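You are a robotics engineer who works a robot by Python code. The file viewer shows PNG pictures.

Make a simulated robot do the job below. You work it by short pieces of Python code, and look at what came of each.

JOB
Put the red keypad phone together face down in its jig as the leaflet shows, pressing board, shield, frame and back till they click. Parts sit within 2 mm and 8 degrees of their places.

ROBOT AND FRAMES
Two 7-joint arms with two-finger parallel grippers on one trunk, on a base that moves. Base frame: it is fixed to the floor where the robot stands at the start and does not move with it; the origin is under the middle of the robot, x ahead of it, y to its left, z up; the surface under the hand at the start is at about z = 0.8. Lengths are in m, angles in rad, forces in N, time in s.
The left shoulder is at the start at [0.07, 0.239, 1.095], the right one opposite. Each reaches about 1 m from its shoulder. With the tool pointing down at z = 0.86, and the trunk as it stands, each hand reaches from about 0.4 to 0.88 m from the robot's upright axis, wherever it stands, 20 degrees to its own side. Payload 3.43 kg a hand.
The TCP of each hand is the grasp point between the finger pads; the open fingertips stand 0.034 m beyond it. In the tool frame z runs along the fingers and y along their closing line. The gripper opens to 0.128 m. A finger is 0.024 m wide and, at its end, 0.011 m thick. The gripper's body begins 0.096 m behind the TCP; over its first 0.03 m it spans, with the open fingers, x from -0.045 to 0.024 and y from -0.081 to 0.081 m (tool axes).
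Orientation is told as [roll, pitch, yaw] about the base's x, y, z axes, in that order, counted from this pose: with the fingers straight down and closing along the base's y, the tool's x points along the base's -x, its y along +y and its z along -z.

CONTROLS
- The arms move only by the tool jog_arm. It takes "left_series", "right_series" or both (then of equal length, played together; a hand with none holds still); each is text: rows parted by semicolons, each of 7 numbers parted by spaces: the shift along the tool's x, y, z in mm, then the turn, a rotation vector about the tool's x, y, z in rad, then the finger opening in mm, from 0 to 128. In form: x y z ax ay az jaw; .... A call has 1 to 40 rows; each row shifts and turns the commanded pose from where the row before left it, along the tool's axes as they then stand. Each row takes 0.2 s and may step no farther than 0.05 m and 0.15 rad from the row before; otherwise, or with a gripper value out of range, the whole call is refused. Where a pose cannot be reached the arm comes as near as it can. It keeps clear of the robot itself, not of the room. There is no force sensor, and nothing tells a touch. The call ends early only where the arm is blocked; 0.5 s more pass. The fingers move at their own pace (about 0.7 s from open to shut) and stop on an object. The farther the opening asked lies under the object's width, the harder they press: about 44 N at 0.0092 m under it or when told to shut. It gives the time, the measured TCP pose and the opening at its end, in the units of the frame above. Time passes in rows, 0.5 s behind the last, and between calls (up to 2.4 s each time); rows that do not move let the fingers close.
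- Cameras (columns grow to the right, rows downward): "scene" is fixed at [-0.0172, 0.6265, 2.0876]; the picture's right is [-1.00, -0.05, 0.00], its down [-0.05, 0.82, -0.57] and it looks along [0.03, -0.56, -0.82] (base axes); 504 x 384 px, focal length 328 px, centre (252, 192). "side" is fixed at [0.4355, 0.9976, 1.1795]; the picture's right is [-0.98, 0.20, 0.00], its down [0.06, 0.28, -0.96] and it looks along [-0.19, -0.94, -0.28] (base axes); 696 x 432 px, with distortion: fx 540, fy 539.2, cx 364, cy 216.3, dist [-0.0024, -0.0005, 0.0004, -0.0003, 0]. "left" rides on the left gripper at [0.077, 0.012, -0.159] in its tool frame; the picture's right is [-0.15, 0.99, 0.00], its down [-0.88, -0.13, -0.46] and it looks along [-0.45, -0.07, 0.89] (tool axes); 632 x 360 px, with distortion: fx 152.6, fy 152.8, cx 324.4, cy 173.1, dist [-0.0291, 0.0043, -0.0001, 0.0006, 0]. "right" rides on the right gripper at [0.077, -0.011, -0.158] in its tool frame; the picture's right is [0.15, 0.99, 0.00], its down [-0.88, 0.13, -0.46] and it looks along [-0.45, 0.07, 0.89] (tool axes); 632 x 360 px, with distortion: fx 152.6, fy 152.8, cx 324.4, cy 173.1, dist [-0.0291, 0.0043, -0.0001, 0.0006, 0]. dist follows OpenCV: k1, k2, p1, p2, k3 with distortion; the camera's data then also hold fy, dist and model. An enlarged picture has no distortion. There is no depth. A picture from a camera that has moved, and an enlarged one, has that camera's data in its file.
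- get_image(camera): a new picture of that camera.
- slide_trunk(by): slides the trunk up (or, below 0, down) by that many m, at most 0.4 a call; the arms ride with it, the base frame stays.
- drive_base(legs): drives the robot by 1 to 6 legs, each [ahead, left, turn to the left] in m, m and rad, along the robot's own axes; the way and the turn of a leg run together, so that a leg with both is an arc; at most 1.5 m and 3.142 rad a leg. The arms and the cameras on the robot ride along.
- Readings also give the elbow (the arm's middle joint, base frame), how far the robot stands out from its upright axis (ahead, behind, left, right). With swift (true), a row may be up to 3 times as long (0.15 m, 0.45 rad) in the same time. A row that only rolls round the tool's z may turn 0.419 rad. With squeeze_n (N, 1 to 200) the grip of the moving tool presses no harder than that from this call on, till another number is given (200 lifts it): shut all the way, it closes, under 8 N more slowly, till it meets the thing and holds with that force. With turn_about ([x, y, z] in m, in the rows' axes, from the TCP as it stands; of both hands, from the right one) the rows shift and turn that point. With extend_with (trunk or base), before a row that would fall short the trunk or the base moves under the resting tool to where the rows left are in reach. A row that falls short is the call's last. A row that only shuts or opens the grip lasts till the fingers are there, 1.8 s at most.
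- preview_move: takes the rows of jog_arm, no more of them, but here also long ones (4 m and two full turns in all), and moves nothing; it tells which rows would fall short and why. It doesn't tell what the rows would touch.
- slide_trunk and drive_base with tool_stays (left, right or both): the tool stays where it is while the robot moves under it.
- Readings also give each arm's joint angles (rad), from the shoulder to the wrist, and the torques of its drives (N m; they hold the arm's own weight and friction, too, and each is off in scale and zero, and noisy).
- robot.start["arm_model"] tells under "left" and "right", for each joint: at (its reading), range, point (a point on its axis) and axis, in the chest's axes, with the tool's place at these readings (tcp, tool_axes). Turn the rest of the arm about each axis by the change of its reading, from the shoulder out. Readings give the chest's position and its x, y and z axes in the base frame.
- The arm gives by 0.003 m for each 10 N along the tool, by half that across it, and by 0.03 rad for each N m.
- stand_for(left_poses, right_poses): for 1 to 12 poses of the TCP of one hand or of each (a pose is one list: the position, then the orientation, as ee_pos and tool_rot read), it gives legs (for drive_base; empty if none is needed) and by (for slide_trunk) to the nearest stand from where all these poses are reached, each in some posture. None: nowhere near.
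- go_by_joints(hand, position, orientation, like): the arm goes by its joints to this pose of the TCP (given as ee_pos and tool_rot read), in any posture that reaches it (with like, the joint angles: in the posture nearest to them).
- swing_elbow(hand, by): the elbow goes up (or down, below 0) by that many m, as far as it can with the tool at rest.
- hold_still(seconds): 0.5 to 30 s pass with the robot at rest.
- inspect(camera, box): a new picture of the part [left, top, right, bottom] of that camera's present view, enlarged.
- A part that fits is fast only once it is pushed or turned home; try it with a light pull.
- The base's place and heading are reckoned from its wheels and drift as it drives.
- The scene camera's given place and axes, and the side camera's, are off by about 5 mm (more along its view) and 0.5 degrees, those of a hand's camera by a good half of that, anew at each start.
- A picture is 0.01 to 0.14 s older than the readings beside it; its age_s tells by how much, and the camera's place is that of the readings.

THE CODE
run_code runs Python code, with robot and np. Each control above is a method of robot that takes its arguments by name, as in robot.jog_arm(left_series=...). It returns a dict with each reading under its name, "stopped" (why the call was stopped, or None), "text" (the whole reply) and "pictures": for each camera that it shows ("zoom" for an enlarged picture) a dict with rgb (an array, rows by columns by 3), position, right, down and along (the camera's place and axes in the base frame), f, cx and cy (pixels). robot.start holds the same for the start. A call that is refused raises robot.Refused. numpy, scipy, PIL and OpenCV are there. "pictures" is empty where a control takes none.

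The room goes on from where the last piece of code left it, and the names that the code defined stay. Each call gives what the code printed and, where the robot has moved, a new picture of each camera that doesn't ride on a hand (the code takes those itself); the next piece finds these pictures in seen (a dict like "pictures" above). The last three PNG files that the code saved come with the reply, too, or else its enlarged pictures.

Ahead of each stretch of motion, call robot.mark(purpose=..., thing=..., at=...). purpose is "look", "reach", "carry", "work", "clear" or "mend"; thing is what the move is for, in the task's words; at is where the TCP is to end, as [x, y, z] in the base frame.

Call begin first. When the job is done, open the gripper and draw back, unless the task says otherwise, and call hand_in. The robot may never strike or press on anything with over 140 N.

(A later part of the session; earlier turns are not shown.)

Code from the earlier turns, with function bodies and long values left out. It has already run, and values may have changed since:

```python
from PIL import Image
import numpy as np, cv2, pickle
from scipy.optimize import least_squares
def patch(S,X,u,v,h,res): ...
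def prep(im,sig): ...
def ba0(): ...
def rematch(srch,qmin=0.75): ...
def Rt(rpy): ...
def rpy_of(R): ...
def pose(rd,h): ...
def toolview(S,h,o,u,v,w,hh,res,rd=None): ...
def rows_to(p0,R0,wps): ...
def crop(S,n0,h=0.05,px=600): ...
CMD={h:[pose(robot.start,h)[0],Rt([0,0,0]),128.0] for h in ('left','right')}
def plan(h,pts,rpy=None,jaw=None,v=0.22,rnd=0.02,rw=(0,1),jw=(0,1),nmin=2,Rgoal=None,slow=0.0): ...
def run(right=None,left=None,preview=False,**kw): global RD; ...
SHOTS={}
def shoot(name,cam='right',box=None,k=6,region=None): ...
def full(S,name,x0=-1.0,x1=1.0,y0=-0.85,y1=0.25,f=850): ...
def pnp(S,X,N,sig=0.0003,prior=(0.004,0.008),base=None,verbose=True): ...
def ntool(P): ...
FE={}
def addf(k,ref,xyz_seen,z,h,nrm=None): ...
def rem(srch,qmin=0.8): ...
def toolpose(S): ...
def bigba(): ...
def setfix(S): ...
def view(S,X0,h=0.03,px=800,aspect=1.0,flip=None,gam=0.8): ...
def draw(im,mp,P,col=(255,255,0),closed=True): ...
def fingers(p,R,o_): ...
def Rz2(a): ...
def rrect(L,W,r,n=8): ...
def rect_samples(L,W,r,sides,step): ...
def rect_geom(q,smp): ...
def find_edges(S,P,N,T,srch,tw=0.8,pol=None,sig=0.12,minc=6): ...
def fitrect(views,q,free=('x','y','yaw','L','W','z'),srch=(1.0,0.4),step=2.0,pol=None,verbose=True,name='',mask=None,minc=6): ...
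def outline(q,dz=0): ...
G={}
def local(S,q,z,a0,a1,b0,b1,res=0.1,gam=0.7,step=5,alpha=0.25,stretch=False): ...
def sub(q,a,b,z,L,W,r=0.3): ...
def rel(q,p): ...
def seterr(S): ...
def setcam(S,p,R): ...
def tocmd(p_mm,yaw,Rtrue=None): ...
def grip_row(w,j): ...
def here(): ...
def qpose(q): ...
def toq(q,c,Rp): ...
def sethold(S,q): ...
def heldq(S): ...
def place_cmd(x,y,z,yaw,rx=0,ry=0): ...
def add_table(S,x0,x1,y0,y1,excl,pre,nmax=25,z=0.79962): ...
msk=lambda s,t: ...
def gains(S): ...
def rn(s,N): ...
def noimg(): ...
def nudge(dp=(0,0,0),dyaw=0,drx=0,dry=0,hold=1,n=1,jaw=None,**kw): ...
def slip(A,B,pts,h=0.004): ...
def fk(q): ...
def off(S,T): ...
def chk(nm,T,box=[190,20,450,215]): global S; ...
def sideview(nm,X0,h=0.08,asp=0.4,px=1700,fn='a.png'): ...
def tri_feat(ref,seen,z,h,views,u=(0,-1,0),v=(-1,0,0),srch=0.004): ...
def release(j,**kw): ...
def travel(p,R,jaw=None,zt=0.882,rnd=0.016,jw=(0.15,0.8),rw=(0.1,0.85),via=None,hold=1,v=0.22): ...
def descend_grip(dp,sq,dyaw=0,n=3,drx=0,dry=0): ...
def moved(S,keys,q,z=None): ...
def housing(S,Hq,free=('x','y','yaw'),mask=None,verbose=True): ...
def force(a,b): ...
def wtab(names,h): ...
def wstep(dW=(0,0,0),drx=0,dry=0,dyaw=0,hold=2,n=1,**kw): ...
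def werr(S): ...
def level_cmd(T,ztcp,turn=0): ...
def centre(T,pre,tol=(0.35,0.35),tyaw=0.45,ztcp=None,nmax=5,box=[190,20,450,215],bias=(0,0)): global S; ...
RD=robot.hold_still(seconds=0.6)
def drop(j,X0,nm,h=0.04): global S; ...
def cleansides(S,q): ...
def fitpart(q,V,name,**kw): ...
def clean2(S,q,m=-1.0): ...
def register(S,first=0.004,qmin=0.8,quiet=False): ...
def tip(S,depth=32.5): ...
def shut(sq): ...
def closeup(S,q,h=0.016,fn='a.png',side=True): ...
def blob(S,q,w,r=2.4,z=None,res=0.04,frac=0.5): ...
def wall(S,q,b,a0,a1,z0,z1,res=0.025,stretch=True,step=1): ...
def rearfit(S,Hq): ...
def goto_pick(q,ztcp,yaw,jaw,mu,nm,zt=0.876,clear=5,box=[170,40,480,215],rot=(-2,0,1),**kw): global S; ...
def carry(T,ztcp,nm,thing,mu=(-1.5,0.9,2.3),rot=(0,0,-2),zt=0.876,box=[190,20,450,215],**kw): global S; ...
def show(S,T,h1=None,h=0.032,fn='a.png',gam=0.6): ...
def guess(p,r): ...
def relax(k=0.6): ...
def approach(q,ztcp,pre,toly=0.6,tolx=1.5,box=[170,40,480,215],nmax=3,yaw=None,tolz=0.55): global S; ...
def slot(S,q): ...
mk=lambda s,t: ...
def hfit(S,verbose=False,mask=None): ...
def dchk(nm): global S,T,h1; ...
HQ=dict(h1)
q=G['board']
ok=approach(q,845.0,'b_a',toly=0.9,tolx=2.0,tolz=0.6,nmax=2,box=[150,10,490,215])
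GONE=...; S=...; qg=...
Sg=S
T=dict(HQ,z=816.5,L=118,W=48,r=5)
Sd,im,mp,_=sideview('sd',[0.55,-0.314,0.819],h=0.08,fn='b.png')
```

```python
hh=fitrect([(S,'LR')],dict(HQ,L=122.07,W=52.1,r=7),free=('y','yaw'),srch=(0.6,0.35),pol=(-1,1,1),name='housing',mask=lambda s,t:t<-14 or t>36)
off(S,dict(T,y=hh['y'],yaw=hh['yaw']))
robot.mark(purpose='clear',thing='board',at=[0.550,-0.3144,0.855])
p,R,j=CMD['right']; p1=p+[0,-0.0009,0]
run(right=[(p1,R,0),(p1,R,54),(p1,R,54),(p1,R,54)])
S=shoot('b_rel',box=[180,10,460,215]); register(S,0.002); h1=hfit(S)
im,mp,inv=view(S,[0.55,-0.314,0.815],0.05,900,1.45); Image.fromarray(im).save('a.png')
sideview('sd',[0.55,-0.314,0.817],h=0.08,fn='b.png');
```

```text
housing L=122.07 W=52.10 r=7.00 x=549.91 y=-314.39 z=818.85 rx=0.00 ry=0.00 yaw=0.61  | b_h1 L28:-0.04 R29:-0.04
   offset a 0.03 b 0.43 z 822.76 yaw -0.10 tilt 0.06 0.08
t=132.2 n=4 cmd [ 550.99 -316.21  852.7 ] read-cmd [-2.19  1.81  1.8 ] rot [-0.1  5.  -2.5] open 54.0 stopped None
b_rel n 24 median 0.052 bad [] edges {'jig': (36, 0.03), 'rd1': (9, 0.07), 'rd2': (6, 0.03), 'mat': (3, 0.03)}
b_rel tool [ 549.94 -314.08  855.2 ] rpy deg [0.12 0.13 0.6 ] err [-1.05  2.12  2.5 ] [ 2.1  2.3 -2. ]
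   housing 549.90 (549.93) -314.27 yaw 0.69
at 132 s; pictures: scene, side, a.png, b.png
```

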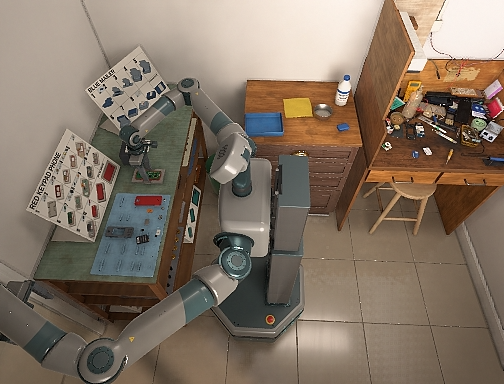

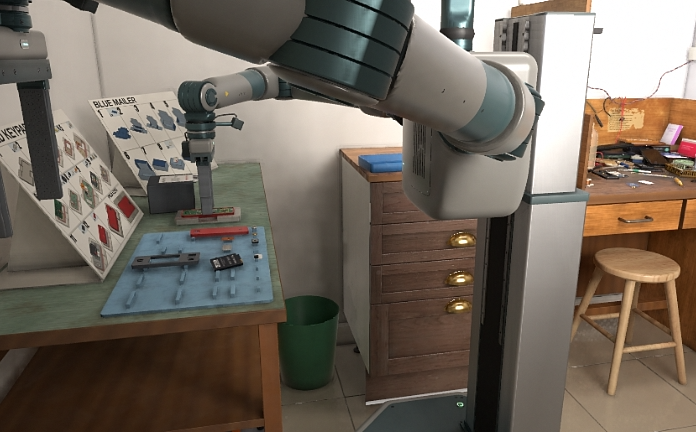

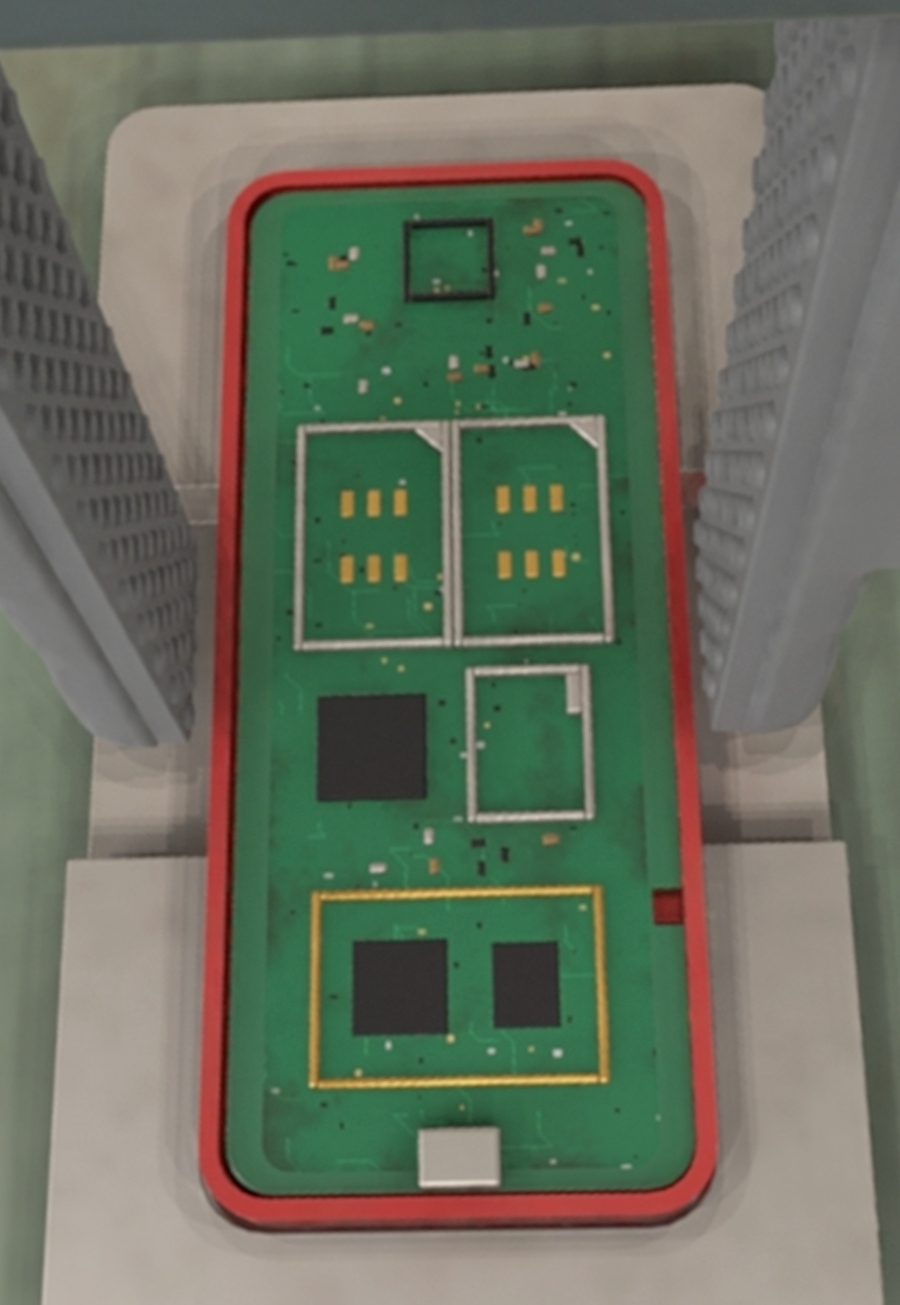

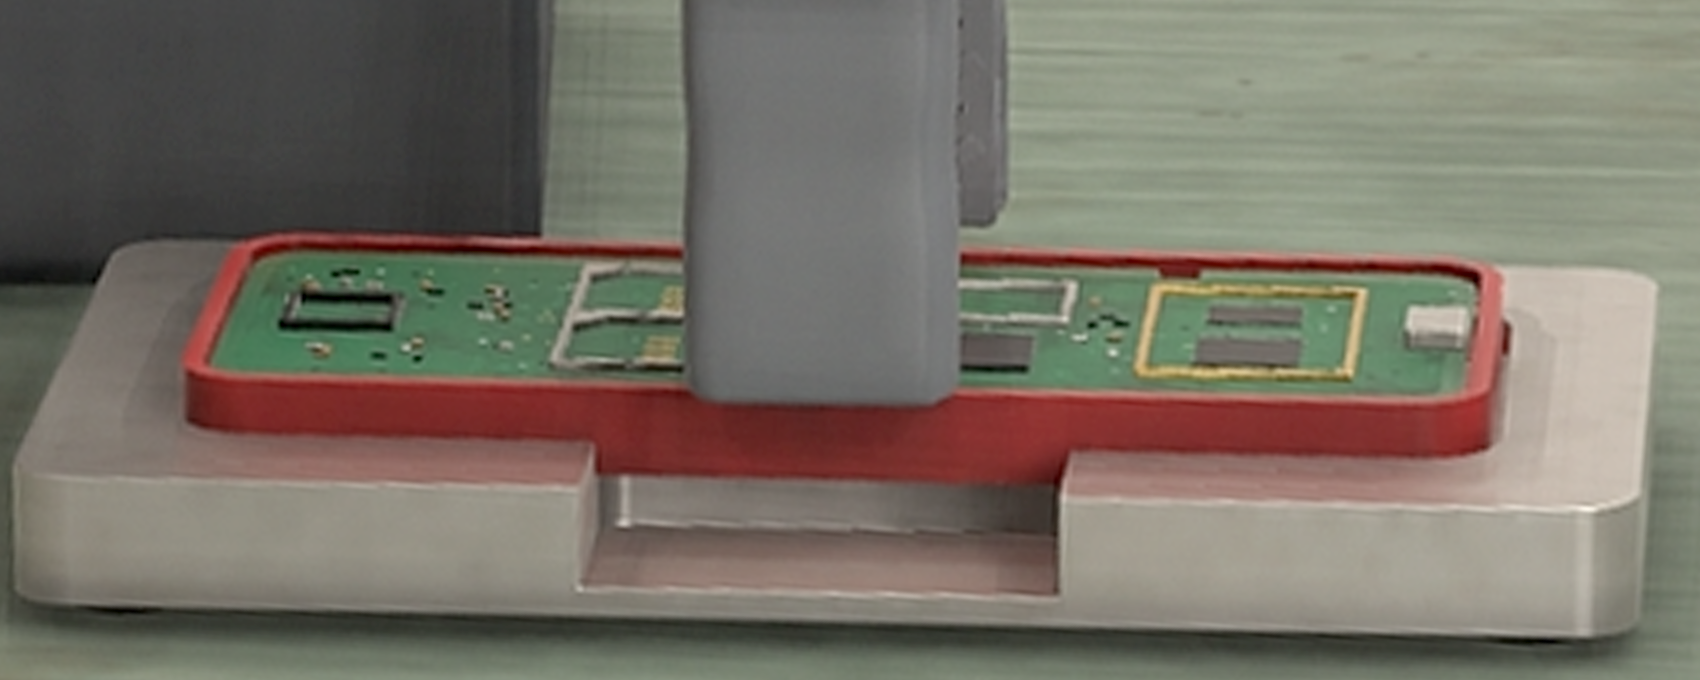

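```python
def ppatch(S,q,P,h,res):
    c,Rp=qpose(q); X=c+Rp@np.array(P,float)/1000
    return patch(S,X,-Rp[:,1],-Rp[:,0],h/1000,res/1000),X,Rp
def pmatch(A,qa,B,qb,P,h=3.0,srch=1.5,res=0.1,sig=1.0):
    ia,_,_=ppatch(A,qa,P,h,res); ib,X,Rp=ppatch(B,qb,P,h+srch,res)
    if (ia.sum(-1)==0).any() or (ib.sum(-1)==0).any(): return None,0
    f=lambda im:(lambda g:cv2.GaussianBlur(g,(0,0),sig)-cv2.GaussianBlur(g,(0,0),12))(im.astype(np.float32))
    m=cv2.matchTemplate(f(ib),f(ia),cv2.TM_CCOEFF_NORMED); i,j=np.unravel_index(m.argmax(),m.shape)
    if min(i,j)==0 or i==m.shape[0]-1 or j==m.shape[1]-1: return None,0
    sp=lambda a,b,c:0.5*(a-c)/(a-2*b+c)
    di=i+sp(*m[i-1:i+2,j])-(m.shape[0]-1)/2; dj=j+sp(*m[i,j-1:j+2])-(m.shape[1]-1)/2
    return X-Rp[:,0]*di*res/1000-Rp[:,1]*dj*res/1000,m[i,j]
def pose6(Ss,A,qa,pts,q0,free=('x','y','z','yaw','rx','ry'),h=3.0,qmin=0.8,name='pose'):
    q=dict(q0); q.setdefault('rx',0); q.setdefault('ry',0)
    if not isinstance(Ss,list): Ss=[Ss]
    for srch in (2.0,0.6):
        O=[]
        for S_ in Ss:
            for P in pts:
                Y,qq=pmatch(A,qa,S_,q,P,h,srch)
                if Y is not None and qq>qmin: O.append((S_,np.array(P,float)/1000,S_.n(Y)))
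        def res(v):
            c,Rp=qpose(dict(q,**dict(zip(free,v))))
            return np.concatenate([(S_.n(c+Rp@P)-n)*np.linalg.norm(c+Rp@P-S_.t)*1000 for S_,P,n in O])
        v0=np.array([q[k] for k in free],float); s=least_squares(lambda v:np.r_[res(v),(v-v0)*0.002],v0,loss='soft_l1',f_scale=0.05); q.update(zip(free,map(float,s.x)))
    print(name,len(O),'rms %.3f'%np.sqrt(np.mean(res(s.x)**2)),' '.join(f'{k}={q[k]:.2f}' for k in ('x','y','z','yaw','rx','ry'))); return q
BREF=(SHOTS['b_a1'],dict(G['board'],x=603.36,y=74.14,yaw=0.5))
BP=[(48,12,0),(50,-12,0),(41,12,0),(42,-12,0),(33,8,0),(33,0,0),(34,-8,0),(17,9,0),(9,9,0),(17,-9,0),(9,-9,0),(3,5,0),(-3,7,0),(-23.5,6,0),(-23.5,-3,0),(-23,-8,0),(-45,5,0),(-45,-6,0),(-8,-6,0),(-26,13,0)]
pose6(SHOTS['b_hov'],*BREF,BP,BREF[1],h=2.5);pose6(SHOTS['v2'],*BREF,BP,BREF[1],h=2.5)
pose6(SHOTS['b_h1'],*BREF,BP,heldq(SHOTS['b_h1']),h=2.5); print(heldq(SHOTS['b_h1']))
HQ=dict(h1)
QB=pose6(S,*BREF,BP,dict(G['board'],x=HQ['x'],y=HQ['y'],yaw=HQ['yaw'],z=817.5),h=2.5); print(rel(HQ,QB))
```

```text
pose 19 rms 0.051 x=603.20 y=74.11 z=812.77 yaw=0.49 rx=0.02 ry=0.16
pose 19 rms 0.050 x=603.40 y=74.25 z=812.24 yaw=0.55 rx=0.03 ry=0.11
pose 19 rms 0.051 x=549.71 y=-313.96 z=823.30 yaw=0.61 rx=0.20 ry=0.32
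{'x': np.float64(549.9349045356755), 'y': np.float64(-313.95520666587606), 'yaw': np.float64(0.5066944254223795), 'L': 116.9089007658366, 'W': 47.06590002989177, 'z': np.float64(822.7627757020452), 'r': 5, 'rx': np.float64(0.05726037353109002), 'ry': np.float64(0.08367600824852801)}
pose 19 rms 0.052 x=550.09 y=-314.62 z=818.10 yaw=0.68 rx=0.22 ry=0.24
[  0.17  -0.35  -0.75  -0.01 116.91  47.07]
at 132 s; pictures: none, as the robot has not moved
```

```python
robot.mark(purpose='work',thing='board',at=[0.550,-0.3143,0.852])
def press_rows(dz,n=5,dxy=(0,0),hold=3):
    p,R,j=CMD['right']; w=[(p+np.array([dxy[0]*min(1,2*a),dxy[1]*min(1,2*a),dz*a])/1000,R,j) for a in (0.5-0.5*np.cos(np.pi*np.arange(1,n+1)/n))]
    return w+[w[-1]]*hold
RD0=RD
p,R,j=CMD['right']
w=[(p,R,0)]+[(a,b,0) for a,b,c in press_rows(-8.0)]
run(right=w,squeeze_n=10)
print(force(RD0,RD))
S=shoot('b_p1',box=[180,10,460,215]); register(S,0.003); h1=hfit(S)
Q1=pose6(S,*BREF,BP,dict(QB,z=817),h=2.5)
sideview('sd',[0.55,-0.314,0.817],h=0.08,fn='b.png');
```

```text
t=137.4 n=9 cmd [ 550.99 -316.21  844.7 ] read-cmd [-0.69  2.81  8.2 ] rot [-2.  -0.  -1.5] open 0.0 stopped None
[-1.6 -2.  13.7]
b_p1 n 25 median 0.057 bad [] edges {'jig': (28, 0.03), 'rd1': (8, 0.1), 'rd2': (7, 0.04), 'mat': (3, 0.03)}
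b_p1 tool [ 550.1  -313.75  852.43] rpy deg [-0.02 -0.11  0.6 ] err [-0.88  2.46  7.73] [-0.3 -1.9 -2.1]
   housing 549.91 (549.97) -314.21 yaw 0.81
pose 6 rms 0.043 x=550.11 y=-314.33 z=817.85 yaw=0.46 rx=-0.87 ry=-2.80
at 137 s; pictures: scene, side, b.png
```

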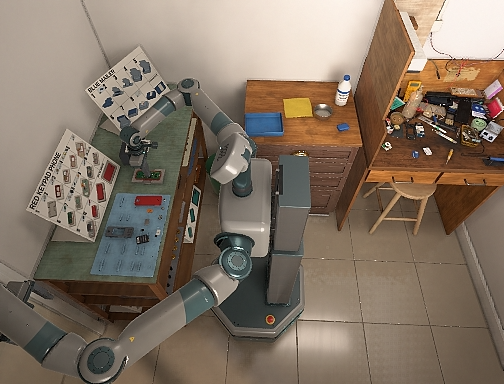

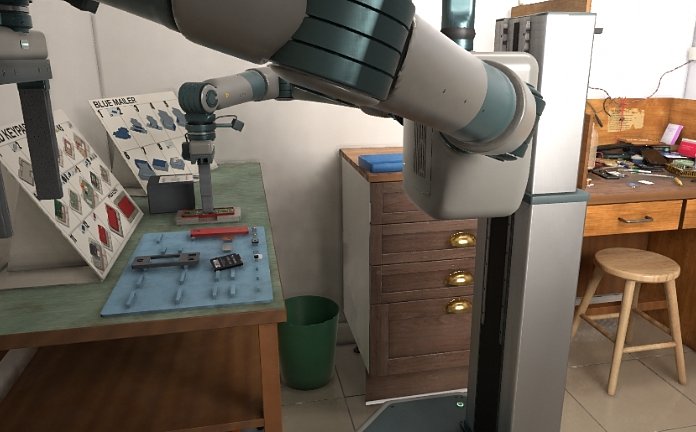

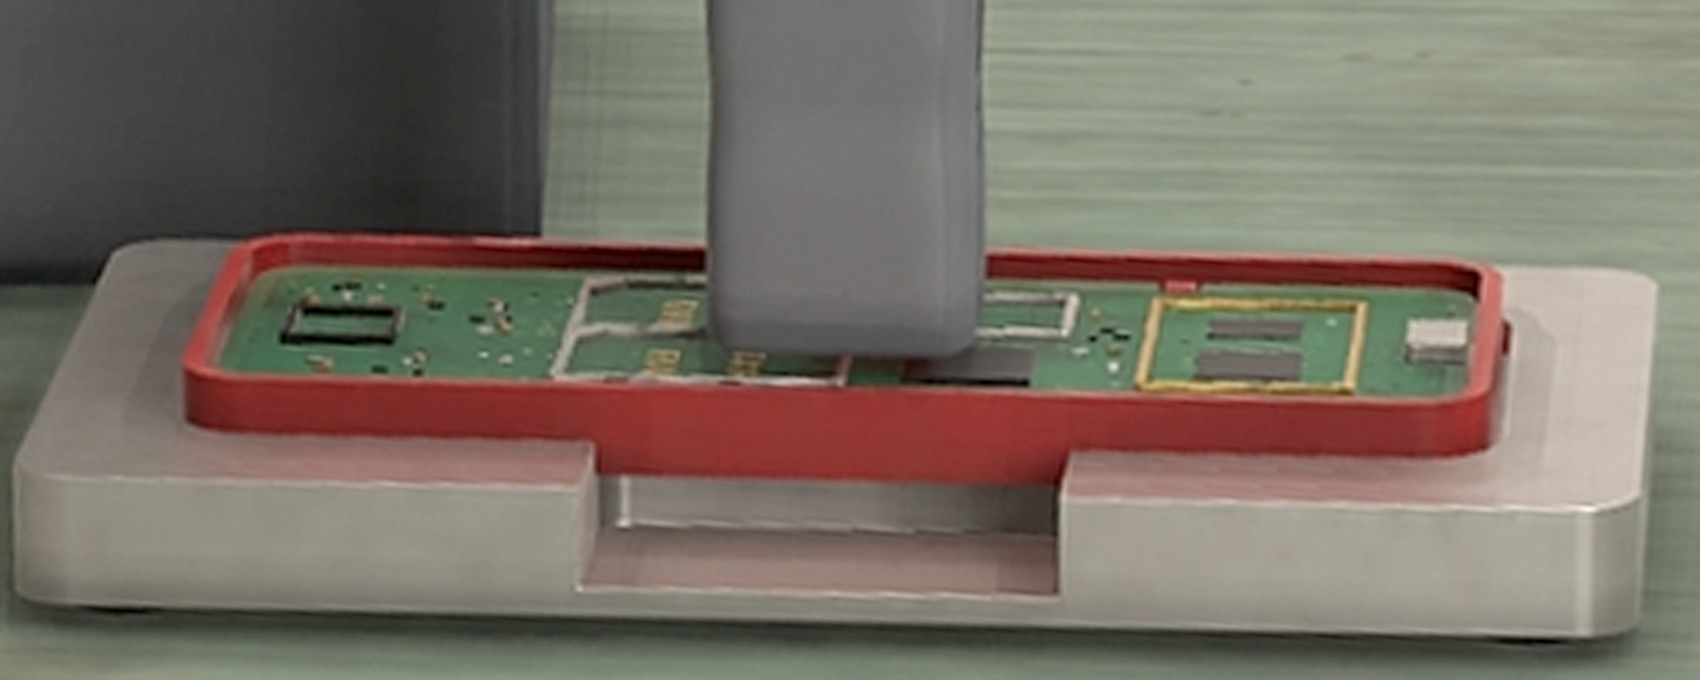

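```python
SHOTS['sd_b1']=SHOTS['sd']
B=BREF[1]; V=['b_a1','b_hov','v2','v3']
q=dict(x=497.1,y=-57.4,yaw=0.5,L=18,W=28,r=1.5,z=813.4)
G['shield']=fitpart(q,['v1','v2','v3','d_hov'],'shield')
q=dict(x=440.6,y=10.1,yaw=0.5,L=8.4,W=8.4,r=1,z=815)
G['cam']=fitpart(q,['v1','v2','m_hov','m_a1'],'cam',free=('x','y','L','W','z'))
for k in ['s1','s2','s3','s4','cam']: print(k,np.round(FE[k]['X']*1000,2))
a=local(SHOTS['b_a1'],B,813.4,-52,2,-20,20,res=0.05,gam=0.7,alpha=0.12,step=2)
b=local(SHOTS['b_a1'],B,813.4,2,56,-20,20,res=0.05,gam=0.7,alpha=0.12,step=2)
Image.fromarray(np.hstack([a,b])).save('a.png')
ims=[]
for v,X in [('side1',[0.497,-0.0574,0.812]),('side1',[0.4406,0.0101,0.812]),('side1',[0.565,0.074,0.812]),('side1',[0.651,0.074,0.812])]:
    im,mp,inv=view(SHOTS[v],X,0.018,700,0.6); ims.append(im)
Image.fromarray(np.vstack([np.hstack(ims[:2]),np.hstack(ims[2:])])).save('b.png')
```

```text
shield x=497.41 y=-57.50 yaw=0.68 L=17.94 W=27.73 r=1.50 z=813.35  | v1 F25:+0.01 L15:+0.06 | v2 F25:+0.04 B25:+0.01 R15:-0.03 | v3 B25:-0.01 R15:+0.04 | d_hov F25:-0.04 L15:-0.03
cam x=440.88 y=9.86 yaw=0.50 L=8.36 W=8.34 r=1.00 z=814.93  | v1 F6:-0.01 B6:+0.03 L6:+0.00 | v2 B6:-0.03 R6:-0.00 | m_hov F6:+0.00 R6:-0.02 | m_a1 F6:+0.01 R6:+0.01
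s1 [502.89 -46.38 813.4 ]
s2 [502.87 -68.32 813.41]
s3 [491.31 -46.41 813.36]
s4 [491.29 -68.36 813.41]
cam [440.62  10.1  815.42]
at 137 s; pictures: a.png, b.png
```

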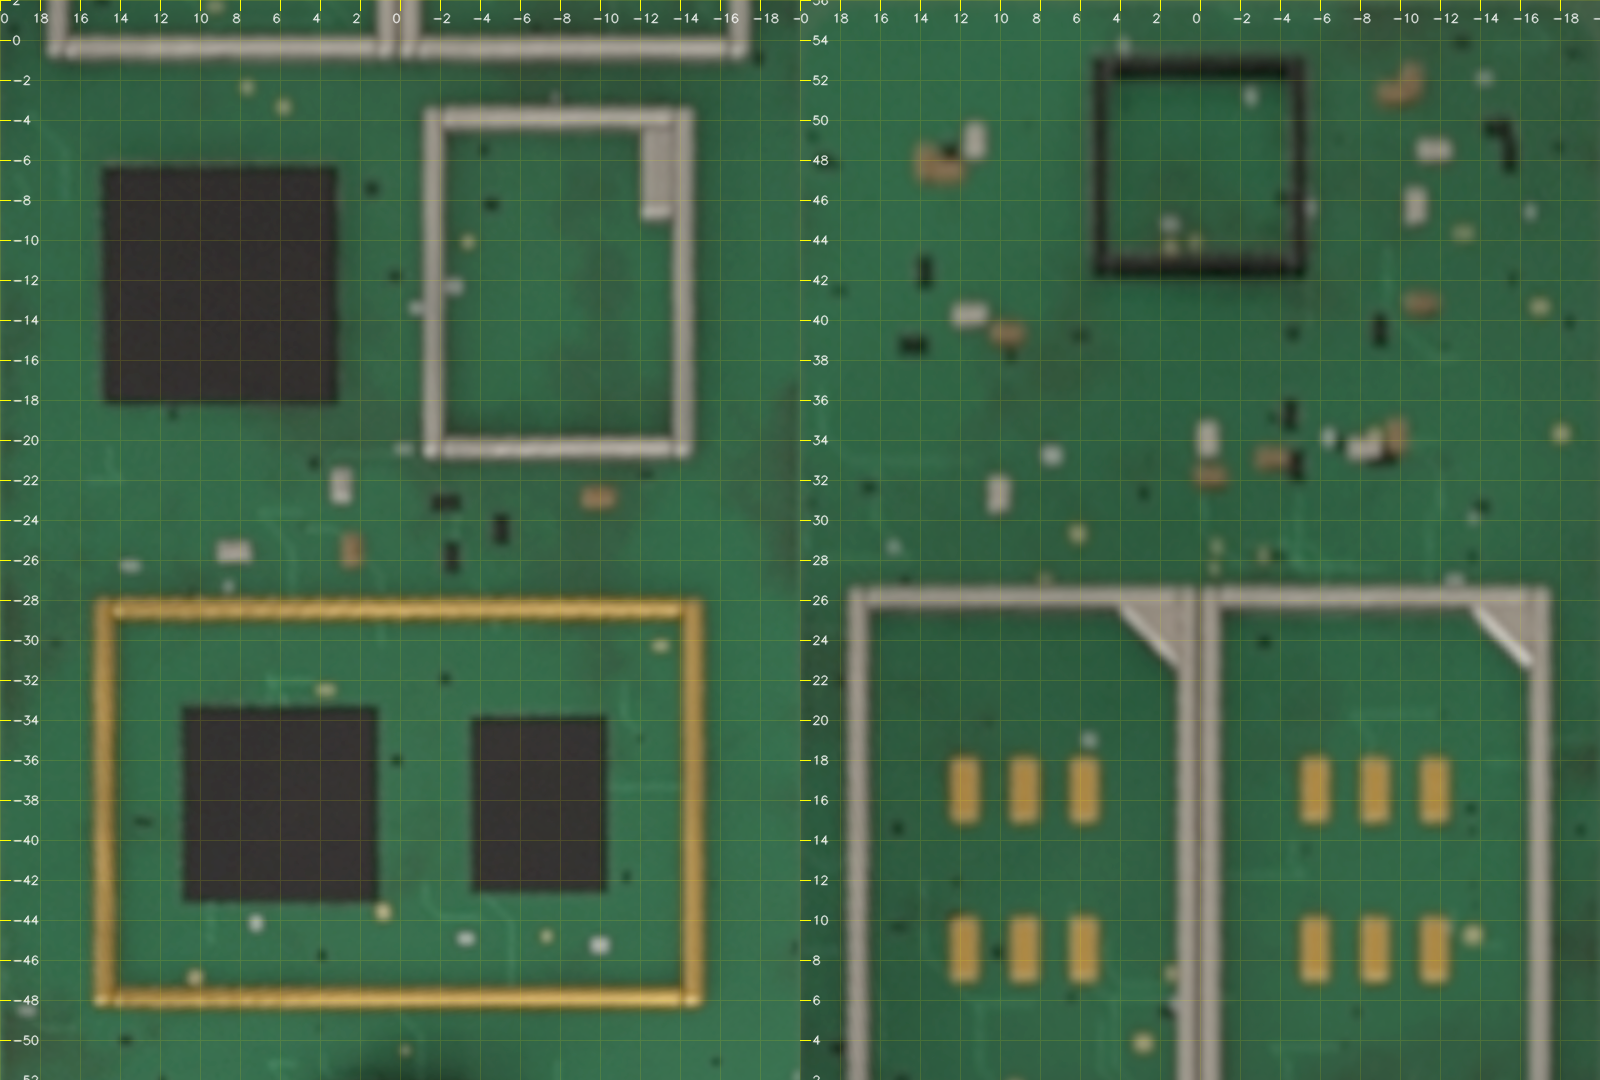

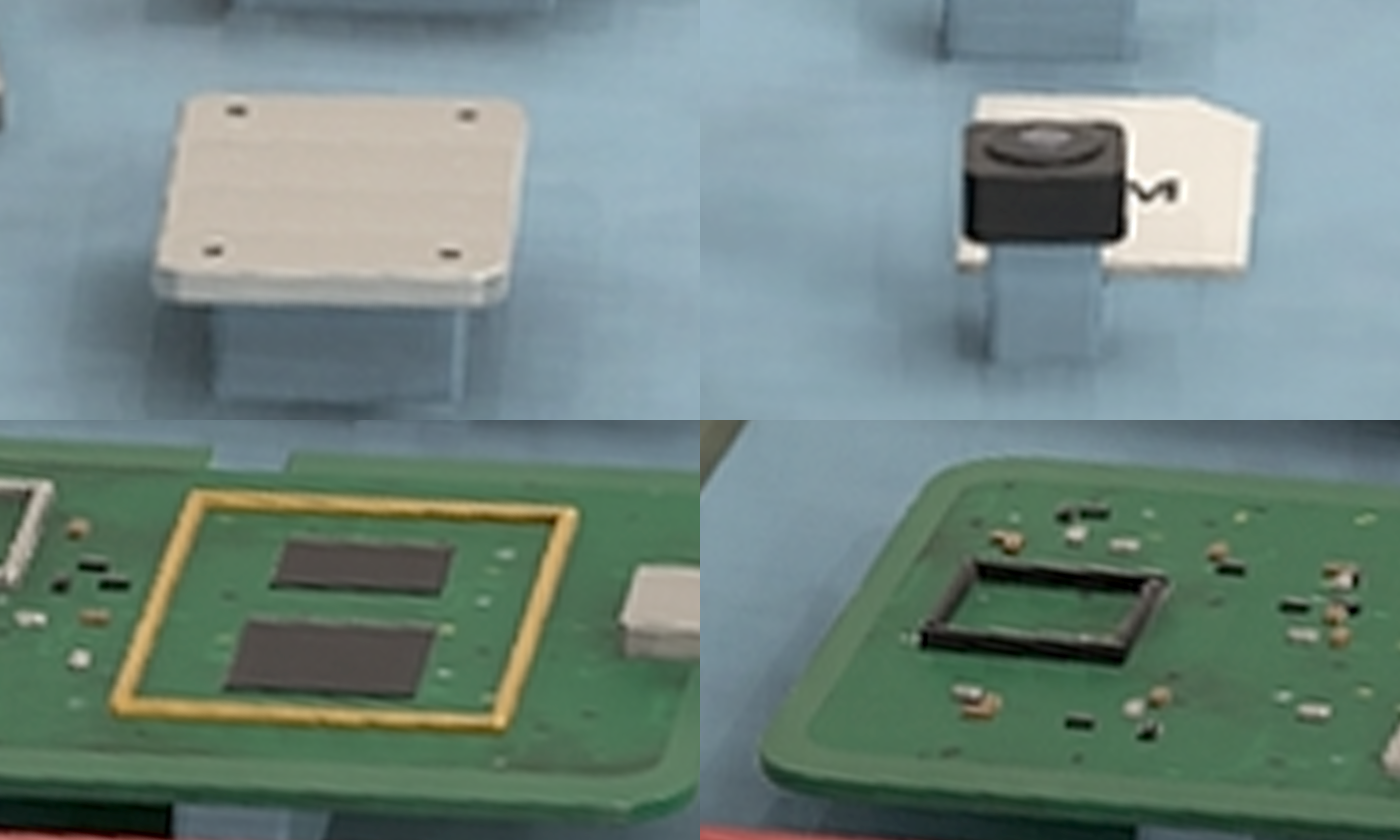

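```python
BK_={'shield':(-38.03,0),'sd':(-12,-7.97),'ws':(13.05,-8.75),'os':(13.05,8.75),'cam':(48,0)}
q=dict(G['shield'],x=497.2,y=-57.42,yaw=0.55,W=27.9); 
robot.mark(purpose='reach',thing='shield',at=[q['x']/1000,q['y']/1000,0.8463])
goto_pick(q,846.3,q['yaw'],35,(-0.6,1.3,1.7),'s_hov',clear=3.5)
print(tip(S)); q2=fitpart(q,['v1','v2','v3','d_hov','s_hov'],'shield'); closeup(S,q2,h=0.03)
sideview('sd',[0.55,-0.314,0.817],h=0.08,fn='b.png');
```

```text
t=140.9 n=15 cmd [497.8  -58.72 848.1 ] read-cmd [-0.7   2.62  2.3 ] rot [-1.   3.  -0.6] open 35.0 stopped None
s_hov n 22 median 0.064 bad [] edges {'jig': (1, 0.13), 'rh1': (6, 0.26), 'mat': (44, 0.11), 'pw': (6, 0.06), 'rk1': (11, 0.07), 'rk2': (12, 0.05)}
s_hov tool [496.78 -56.77 850.37] rpy deg [0.08 0.07 0.54] err [-1.02  1.95  2.27] [-0.7  1.2  0.8]
(array([496.7469, -56.7297, 817.8734]), np.float64(850.3733837734549))
shield x=497.42 y=-57.54 yaw=0.66 L=17.97 W=27.87 r=1.50 z=813.25  | v1 F25:+0.00 L15:+0.06 | v2 F25:+0.02 B25:+0.00 R15:-0.10 | v3 B25:-0.00 R15:+0.02 | d_hov F25:-0.04 L15:-0.01 | s_hov F25:+0.02 L15:-0.02 R15:+0.08
at 141 s; pictures: scene, side, a.png, b.png
```

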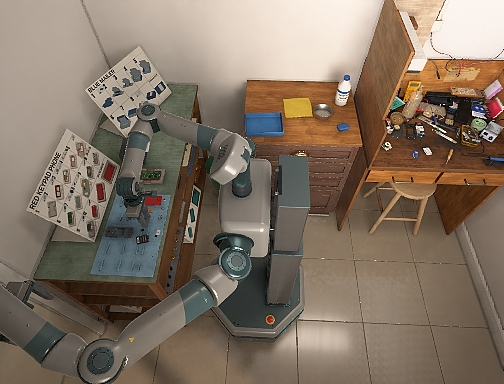

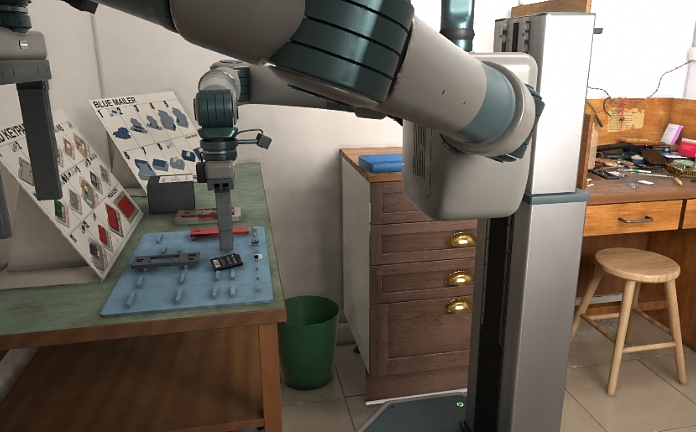

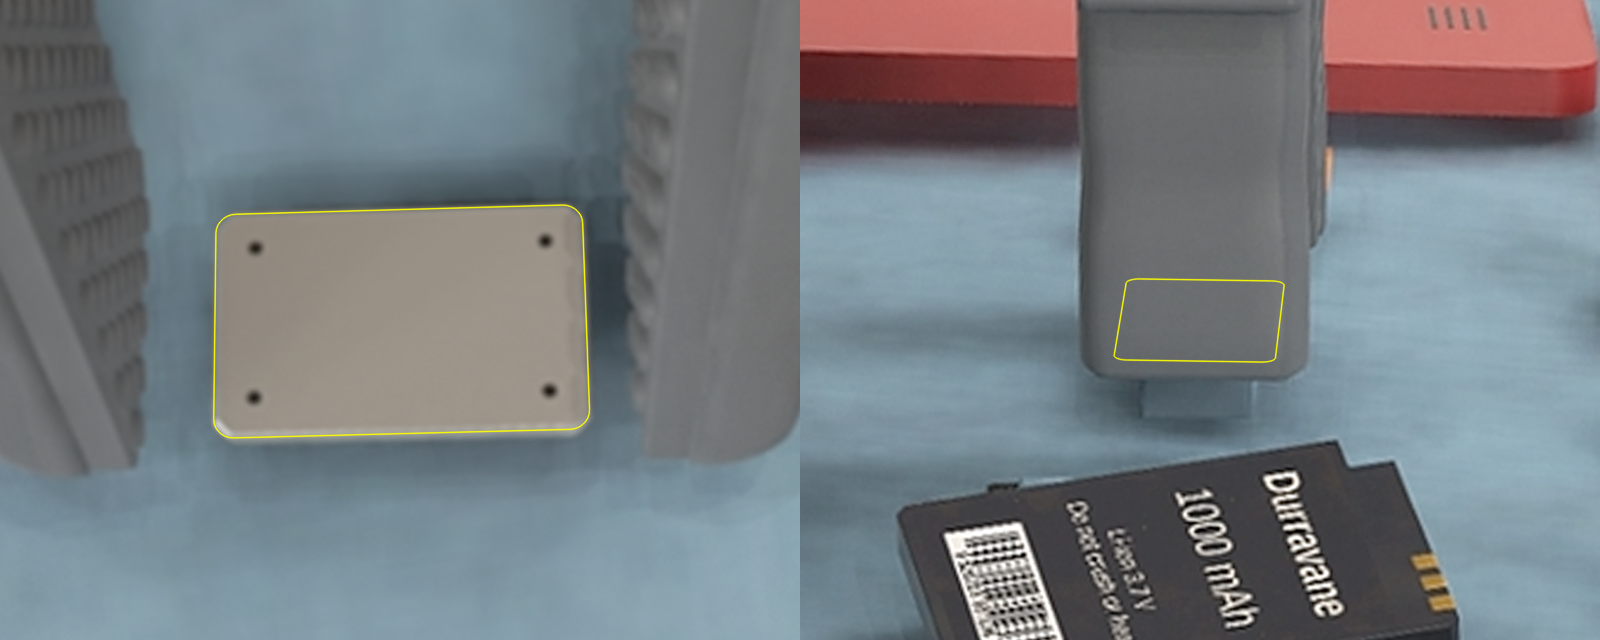

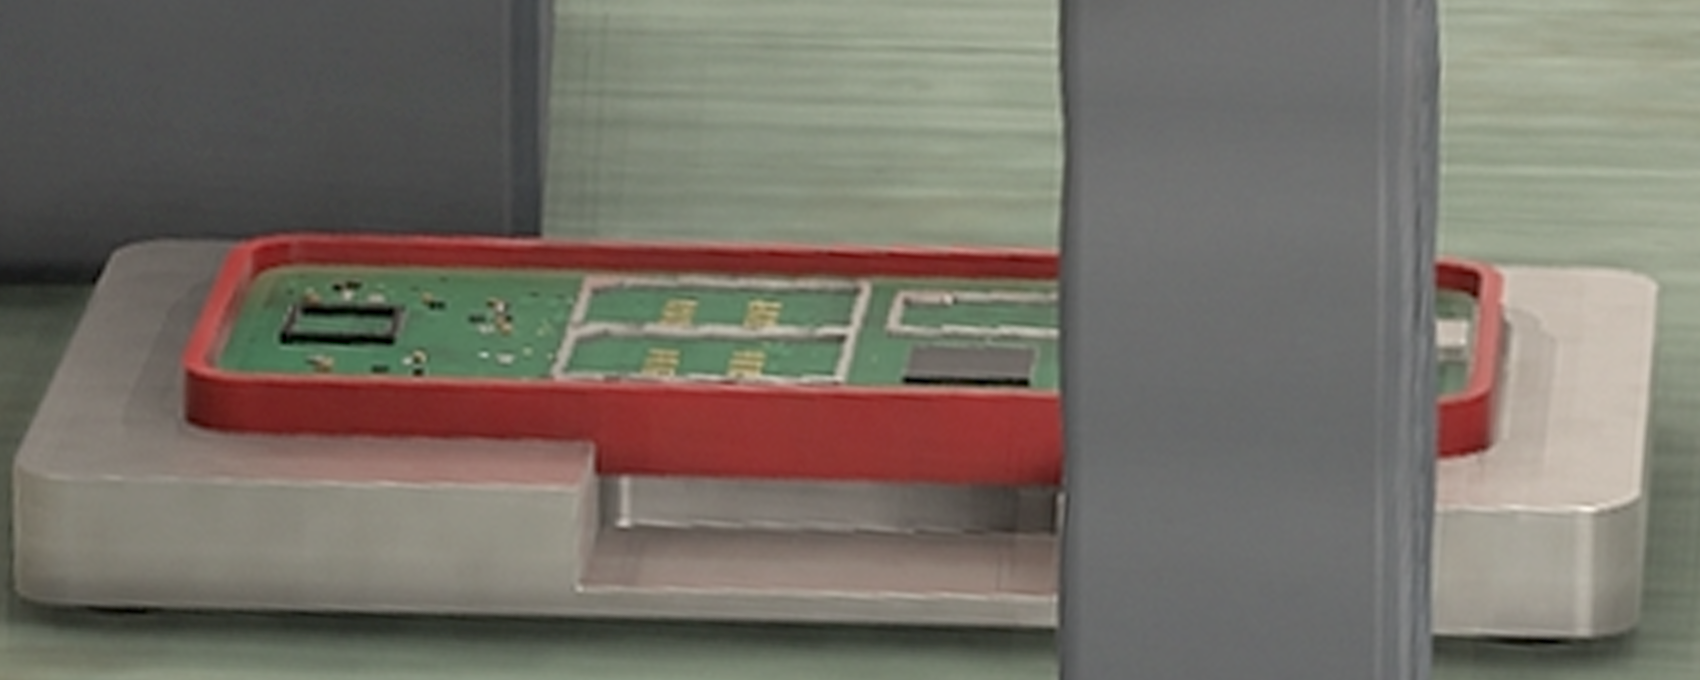

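```python
def holes(S,q):
    P=np.array([blob(S,sub(q,a,b,q['z'],1,1),(-1,-1,-1),r=1.1,frac=0.6) for a,b in ((6,11),(6,-11),(-6,11),(-6,-11))])
    c=P.mean(0); d=(P[0]+P[2]-P[1]-P[3])/2; e=(P[0]+P[1]-P[2]-P[3])/2
    print('   holes',np.round(c,2),'yaw %.2f %.2f'%(np.degrees(np.arctan2(-d[0],d[1])),np.degrees(np.arctan2(e[1],e[0]))),'span %.2f %.2f'%(np.linalg.norm(e),np.linalg.norm(d)))
    return dict(q,x=c[0],y=c[1],yaw=np.degrees(np.arctan2(-d[0],d[1])))
q2['z']=813.3
for v in ['v1','v2','v3','d_hov','s_hov']: qh=holes(SHOTS[v],q2)
q=qh
ok=approach(q,846.2,'s_a',toly=0.7,tolx=1.5,tolz=0.55,nmax=2); print(ok)
if ok:
    qa=holes(S,q)
    shut(2.5); GONE|={'s1','s2','s3','s4'}
    S=shoot('s_grip'); register(S,0.003)
    qg=holes(S,qa); print(rel(qa,qg)); closeup(S,qa,h=0.03)
```

```text
holes [497.48 -57.57 813.3 ] yaw 0.60 0.56 span 11.99 21.99
   holes [497.44 -57.59 813.3 ] yaw 0.49 0.52 span 11.99 21.99
   holes [497.42 -57.65 813.3 ] yaw 0.49 0.53 span 11.98 22.00
   holes [497.49 -57.59 813.3 ] yaw 0.55 0.41 span 11.98 21.97
   holes [497.5  -57.61 813.3 ] yaw 0.51 0.47 span 12.01 21.98
   to go (tool x,y) [-0.74 -0.89] z -4.17 yaw 0.00
t=142.2 n=6 cmd [498.3  -59.22 844.17] read-cmd [-0.5   1.12  1.33] rot [-1.   3.  -0.6] open 35.0 stopped None
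s_a0 n 22 median 0.068 bad [] edges {'jig': (2, 0.11), 'rh1': (9, 0.27), 'mat': (42, 0.1), 'pw': (6, 0.06), 'rk1': (11, 0.06), 'rk2': (12, 0.05)}
s_a0 tool [497.54 -57.45 845.68] rpy deg [0.07 0.08 0.53] err [-0.76  1.77  1.51] [-0.8  1.5  0.7]
   to go (tool x,y) [-0.01 -0.21] z 0.52 yaw 0.00
True
   holes [497.5  -57.62 813.3 ] yaw 0.54 0.46 span 12.00 21.97
t=143.8 n=1 cmd [498.3  -59.22 844.17] read-cmd [-0.7   1.12  1.43] rot [-4.  -5.  -0.6] open 27.7 stopped None
s_grip n 18 median 0.062 bad [] edges {'jig': (1, 0.01), 'mat': (15, 0.15), 'pw': (6, 0.06), 'rk1': (11, 0.07), 'rk2': (12, 0.03)}
s_grip tool [497.23 -57.65 846.  ] rpy deg [-0.1  -0.27  0.53] err [-1.07  1.56  1.83] [-3.7 -4.7  0.7]
   holes [497.43 -57.81 813.3 ] yaw 0.52 0.48 span 11.97 22.06
[-0.07 -0.19  0.   -0.02 17.97 27.87]
at 144 s; pictures: scene, side, a.png
```

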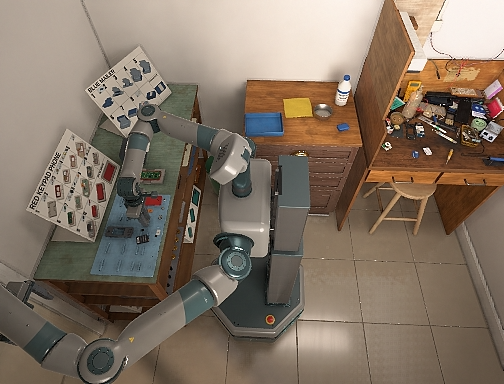

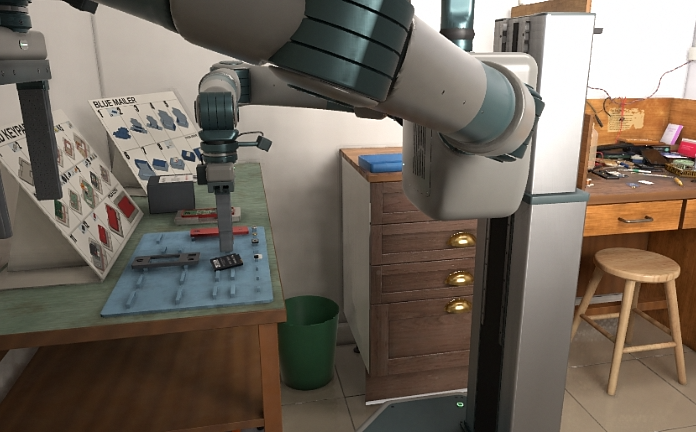

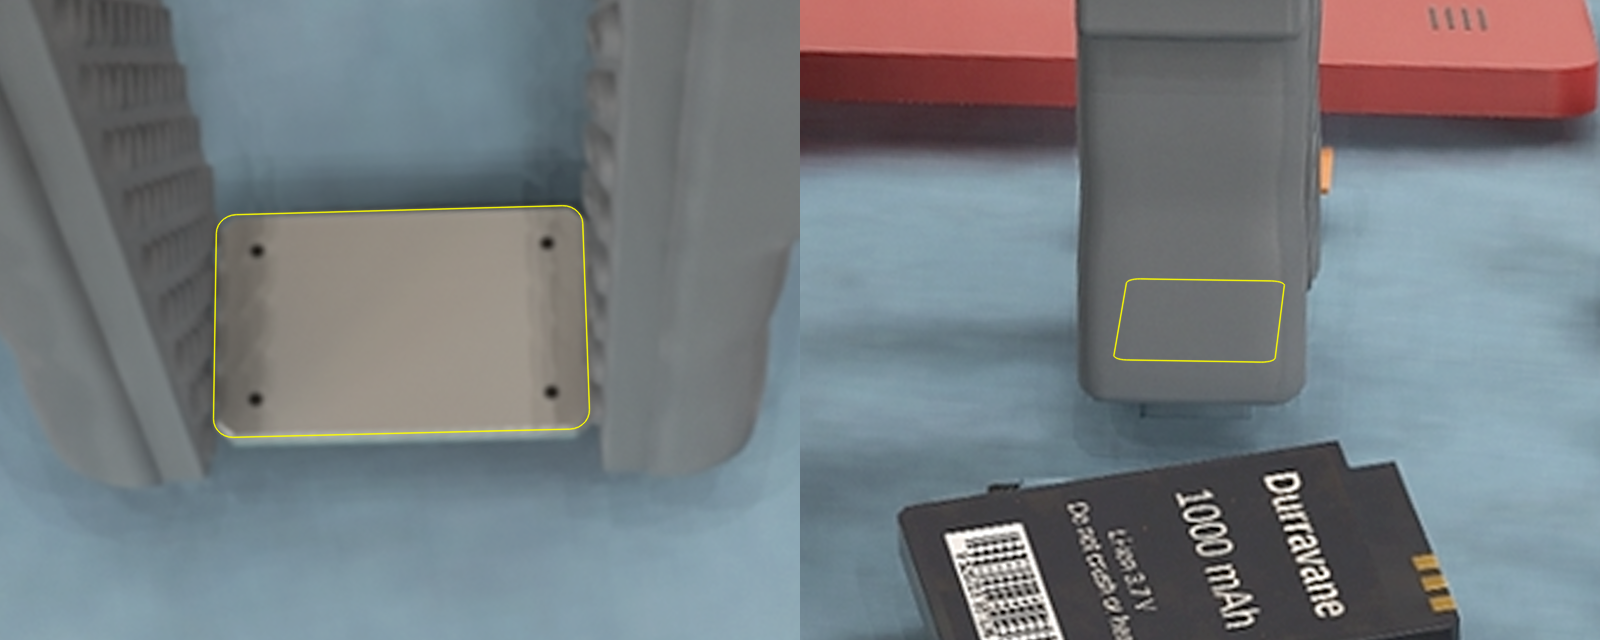

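```python
sethold(S,qg); Sg=S
ZB=816.45
QB=pose6(SHOTS['b_p1'],*BREF,BP,dict(QB,z=ZB,rx=0,ry=0),free=('x','y','yaw'),h=2.5); print(rel(h1,QB)); HQ=dict(h1)
T=sub(QB,*BK_['shield'],ZB+0.8,18.6,28.6)
carry(T,854.7,'s_h1','shield',mu=(-1.3,1.3,2.2),box=[180,10,460,215])
def bfit(S,v=True):
    global QB
    QB=pose6(S,*BREF,BP,dict(QB,z=ZB,rx=0,ry=0),free=('x','y','yaw'),h=2.5,name='   board'); return QB
bfit(S); h1=hfit(S); T=sub(QB,*BK_['shield'],ZB+0.8,18.6,28.6)
off(S,T); holes(S,heldq(S)); print(heldq(S)); show(S,T,h1,h=0.04)
```

```text
in hand [-0.04 -0.1  32.7 ] [ 0.1   0.27 -0.01]
pose 6 rms 0.083 x=550.14 y=-314.30 z=816.45 yaw=0.54 rx=0.00 ry=0.00
[  0.19  -0.09  -2.4   -0.27 116.91  47.07]
t=147.7 n=15 cmd [ 513.37 -315.86  852.5 ] read-cmd [-0.87  2.26  2.4 ] rot [ 0.  -3.  -3.6] open 27.7 stopped None
s_h1 n 26 median 0.057 bad [] edges {'jig': (15, 0.02), 'rd1': (5, 0.05), 'mat': (5, 0.05)}
s_h1 tool [ 512.   -314.23  854.4 ] rpy deg [ 0.12 -0.29  0.57] err [-1.37  1.63  1.9 ] [ 2.1 -5.1 -1.7]
   board 14 rms 0.067 x=550.19 y=-314.11 z=816.45 yaw=0.62 rx=0.00 ry=0.00
   housing 549.94 (549.96) -314.19 yaw 0.62
   offset a 0.05 b 0.26 z 821.70 yaw -0.06 tilt 0.22 -0.02
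   holes [ 512.24 -314.23  821.7 ] yaw 0.48 0.85 span 12.01 22.07
{'x': np.float64(512.2091414572283), 'y': np.float64(-314.26470036248134), 'yaw': np.float64(0.5597341290415299), 'L': 17.973545427453544, 'W': 27.86729118626843, 'r': 1.5, 'z': np.float64(821.699114226253), 'rx': np.float64(0.21600485200972422), 'ry': np.float64(-0.023769778954815933)}
at 148 s; pictures: scene, side, a.png
```

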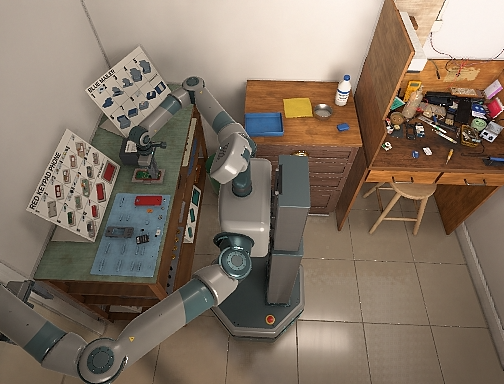

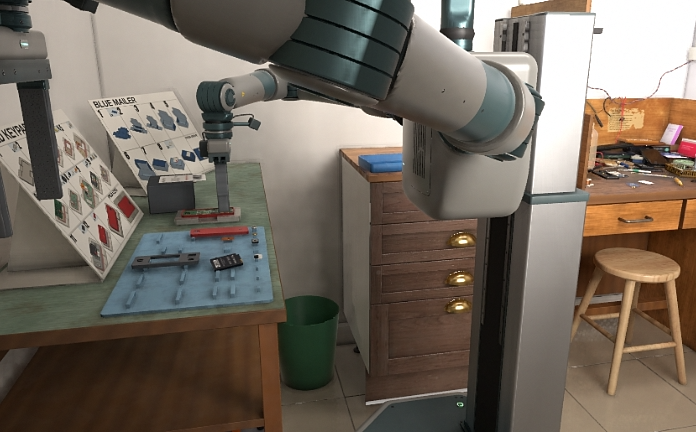

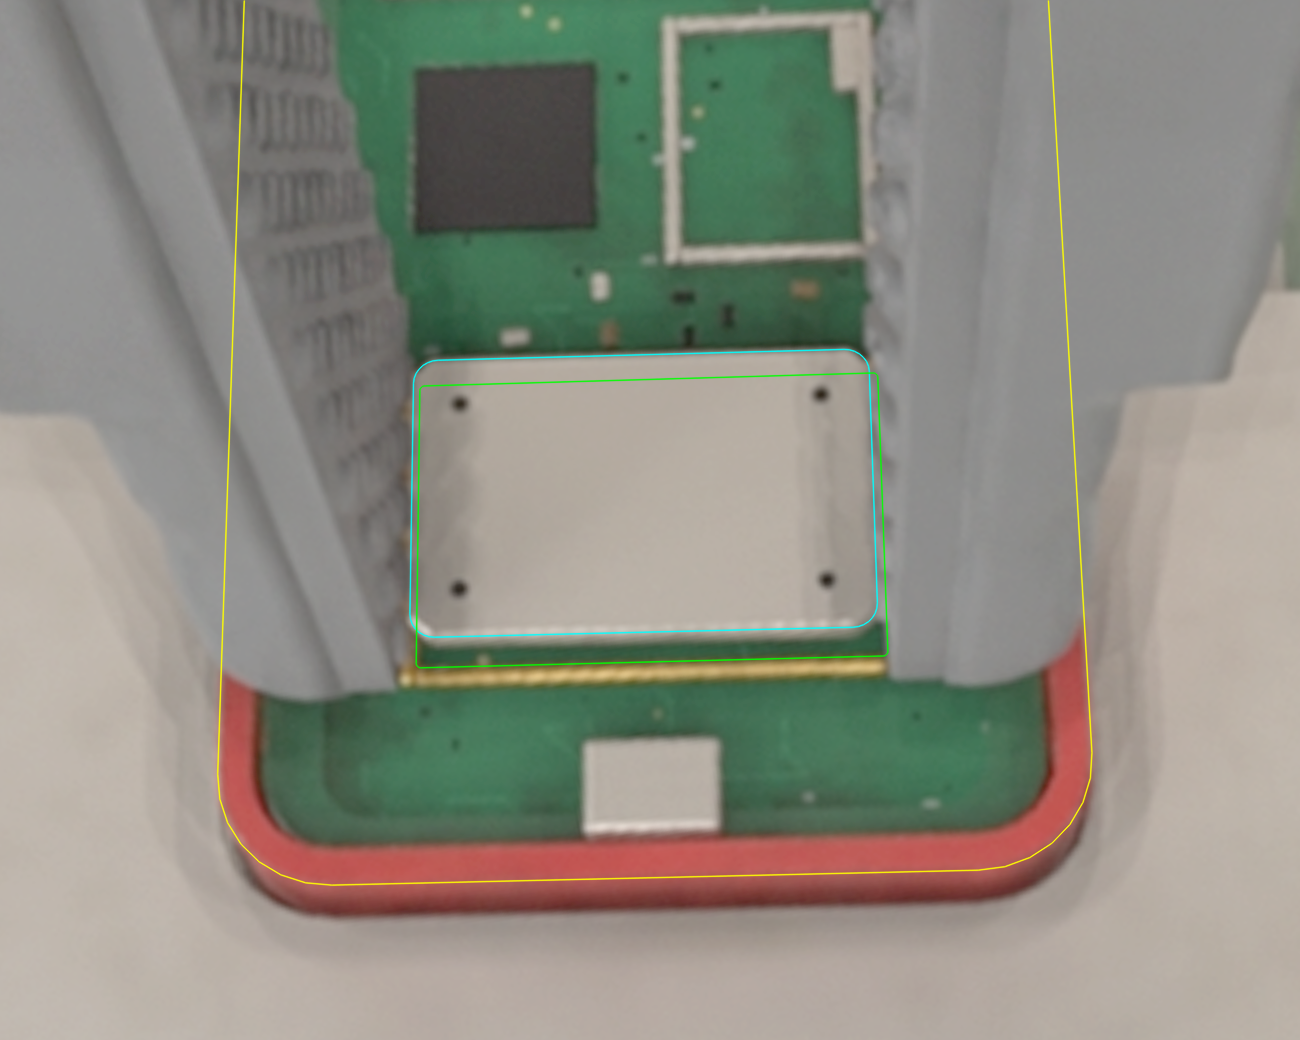

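```python
robot.mark(purpose='clear',thing='shield',at=[0.512,-0.3142,0.8544])
drop(34,[T['x']/1000,T['y']/1000,0.817],'s_rel',h=0.03)
for z in (818.2,818.8,819.4): 
    qq=holes(S,dict(qg,x=T['x'],y=T['y'],z=z,yaw=T['yaw'])); print(rel(T,qq))
```

```text
t=148.2 n=1 cmd [ 513.37 -315.86  852.5 ] read-cmd [-0.77  2.36  2.5 ] rot [ 0.  -3.  -3.6] open 33.6 stopped None
s_rel n 24 median 0.064 bad [] edges {'jig': (14, 0.03), 'rd1': (5, 0.01), 'mat': (4, 0.03)}
s_rel tool [ 512.43 -313.59  854.59] rpy deg [ 0.1  -0.22  0.57] err [-0.94  2.26  2.09] [ 1.7 -3.9 -1.6]
   holes [ 512.39 -314.24  818.2 ] yaw 0.41 0.61 span 12.14 22.20
[ 0.23  0.28  0.95 -0.21 17.97 27.87]
   holes [ 512.16 -314.27  818.8 ] yaw 0.41 0.61 span 12.11 22.14
[ 0.    0.25  1.55 -0.21 17.97 27.87]
   holes [ 511.93 -314.3   819.4 ] yaw 0.41 0.61 span 12.07 22.07
[-0.23  0.23  2.15 -0.21 17.97 27.87]
at 148 s; pictures: scene, side, a.png, b.png
```

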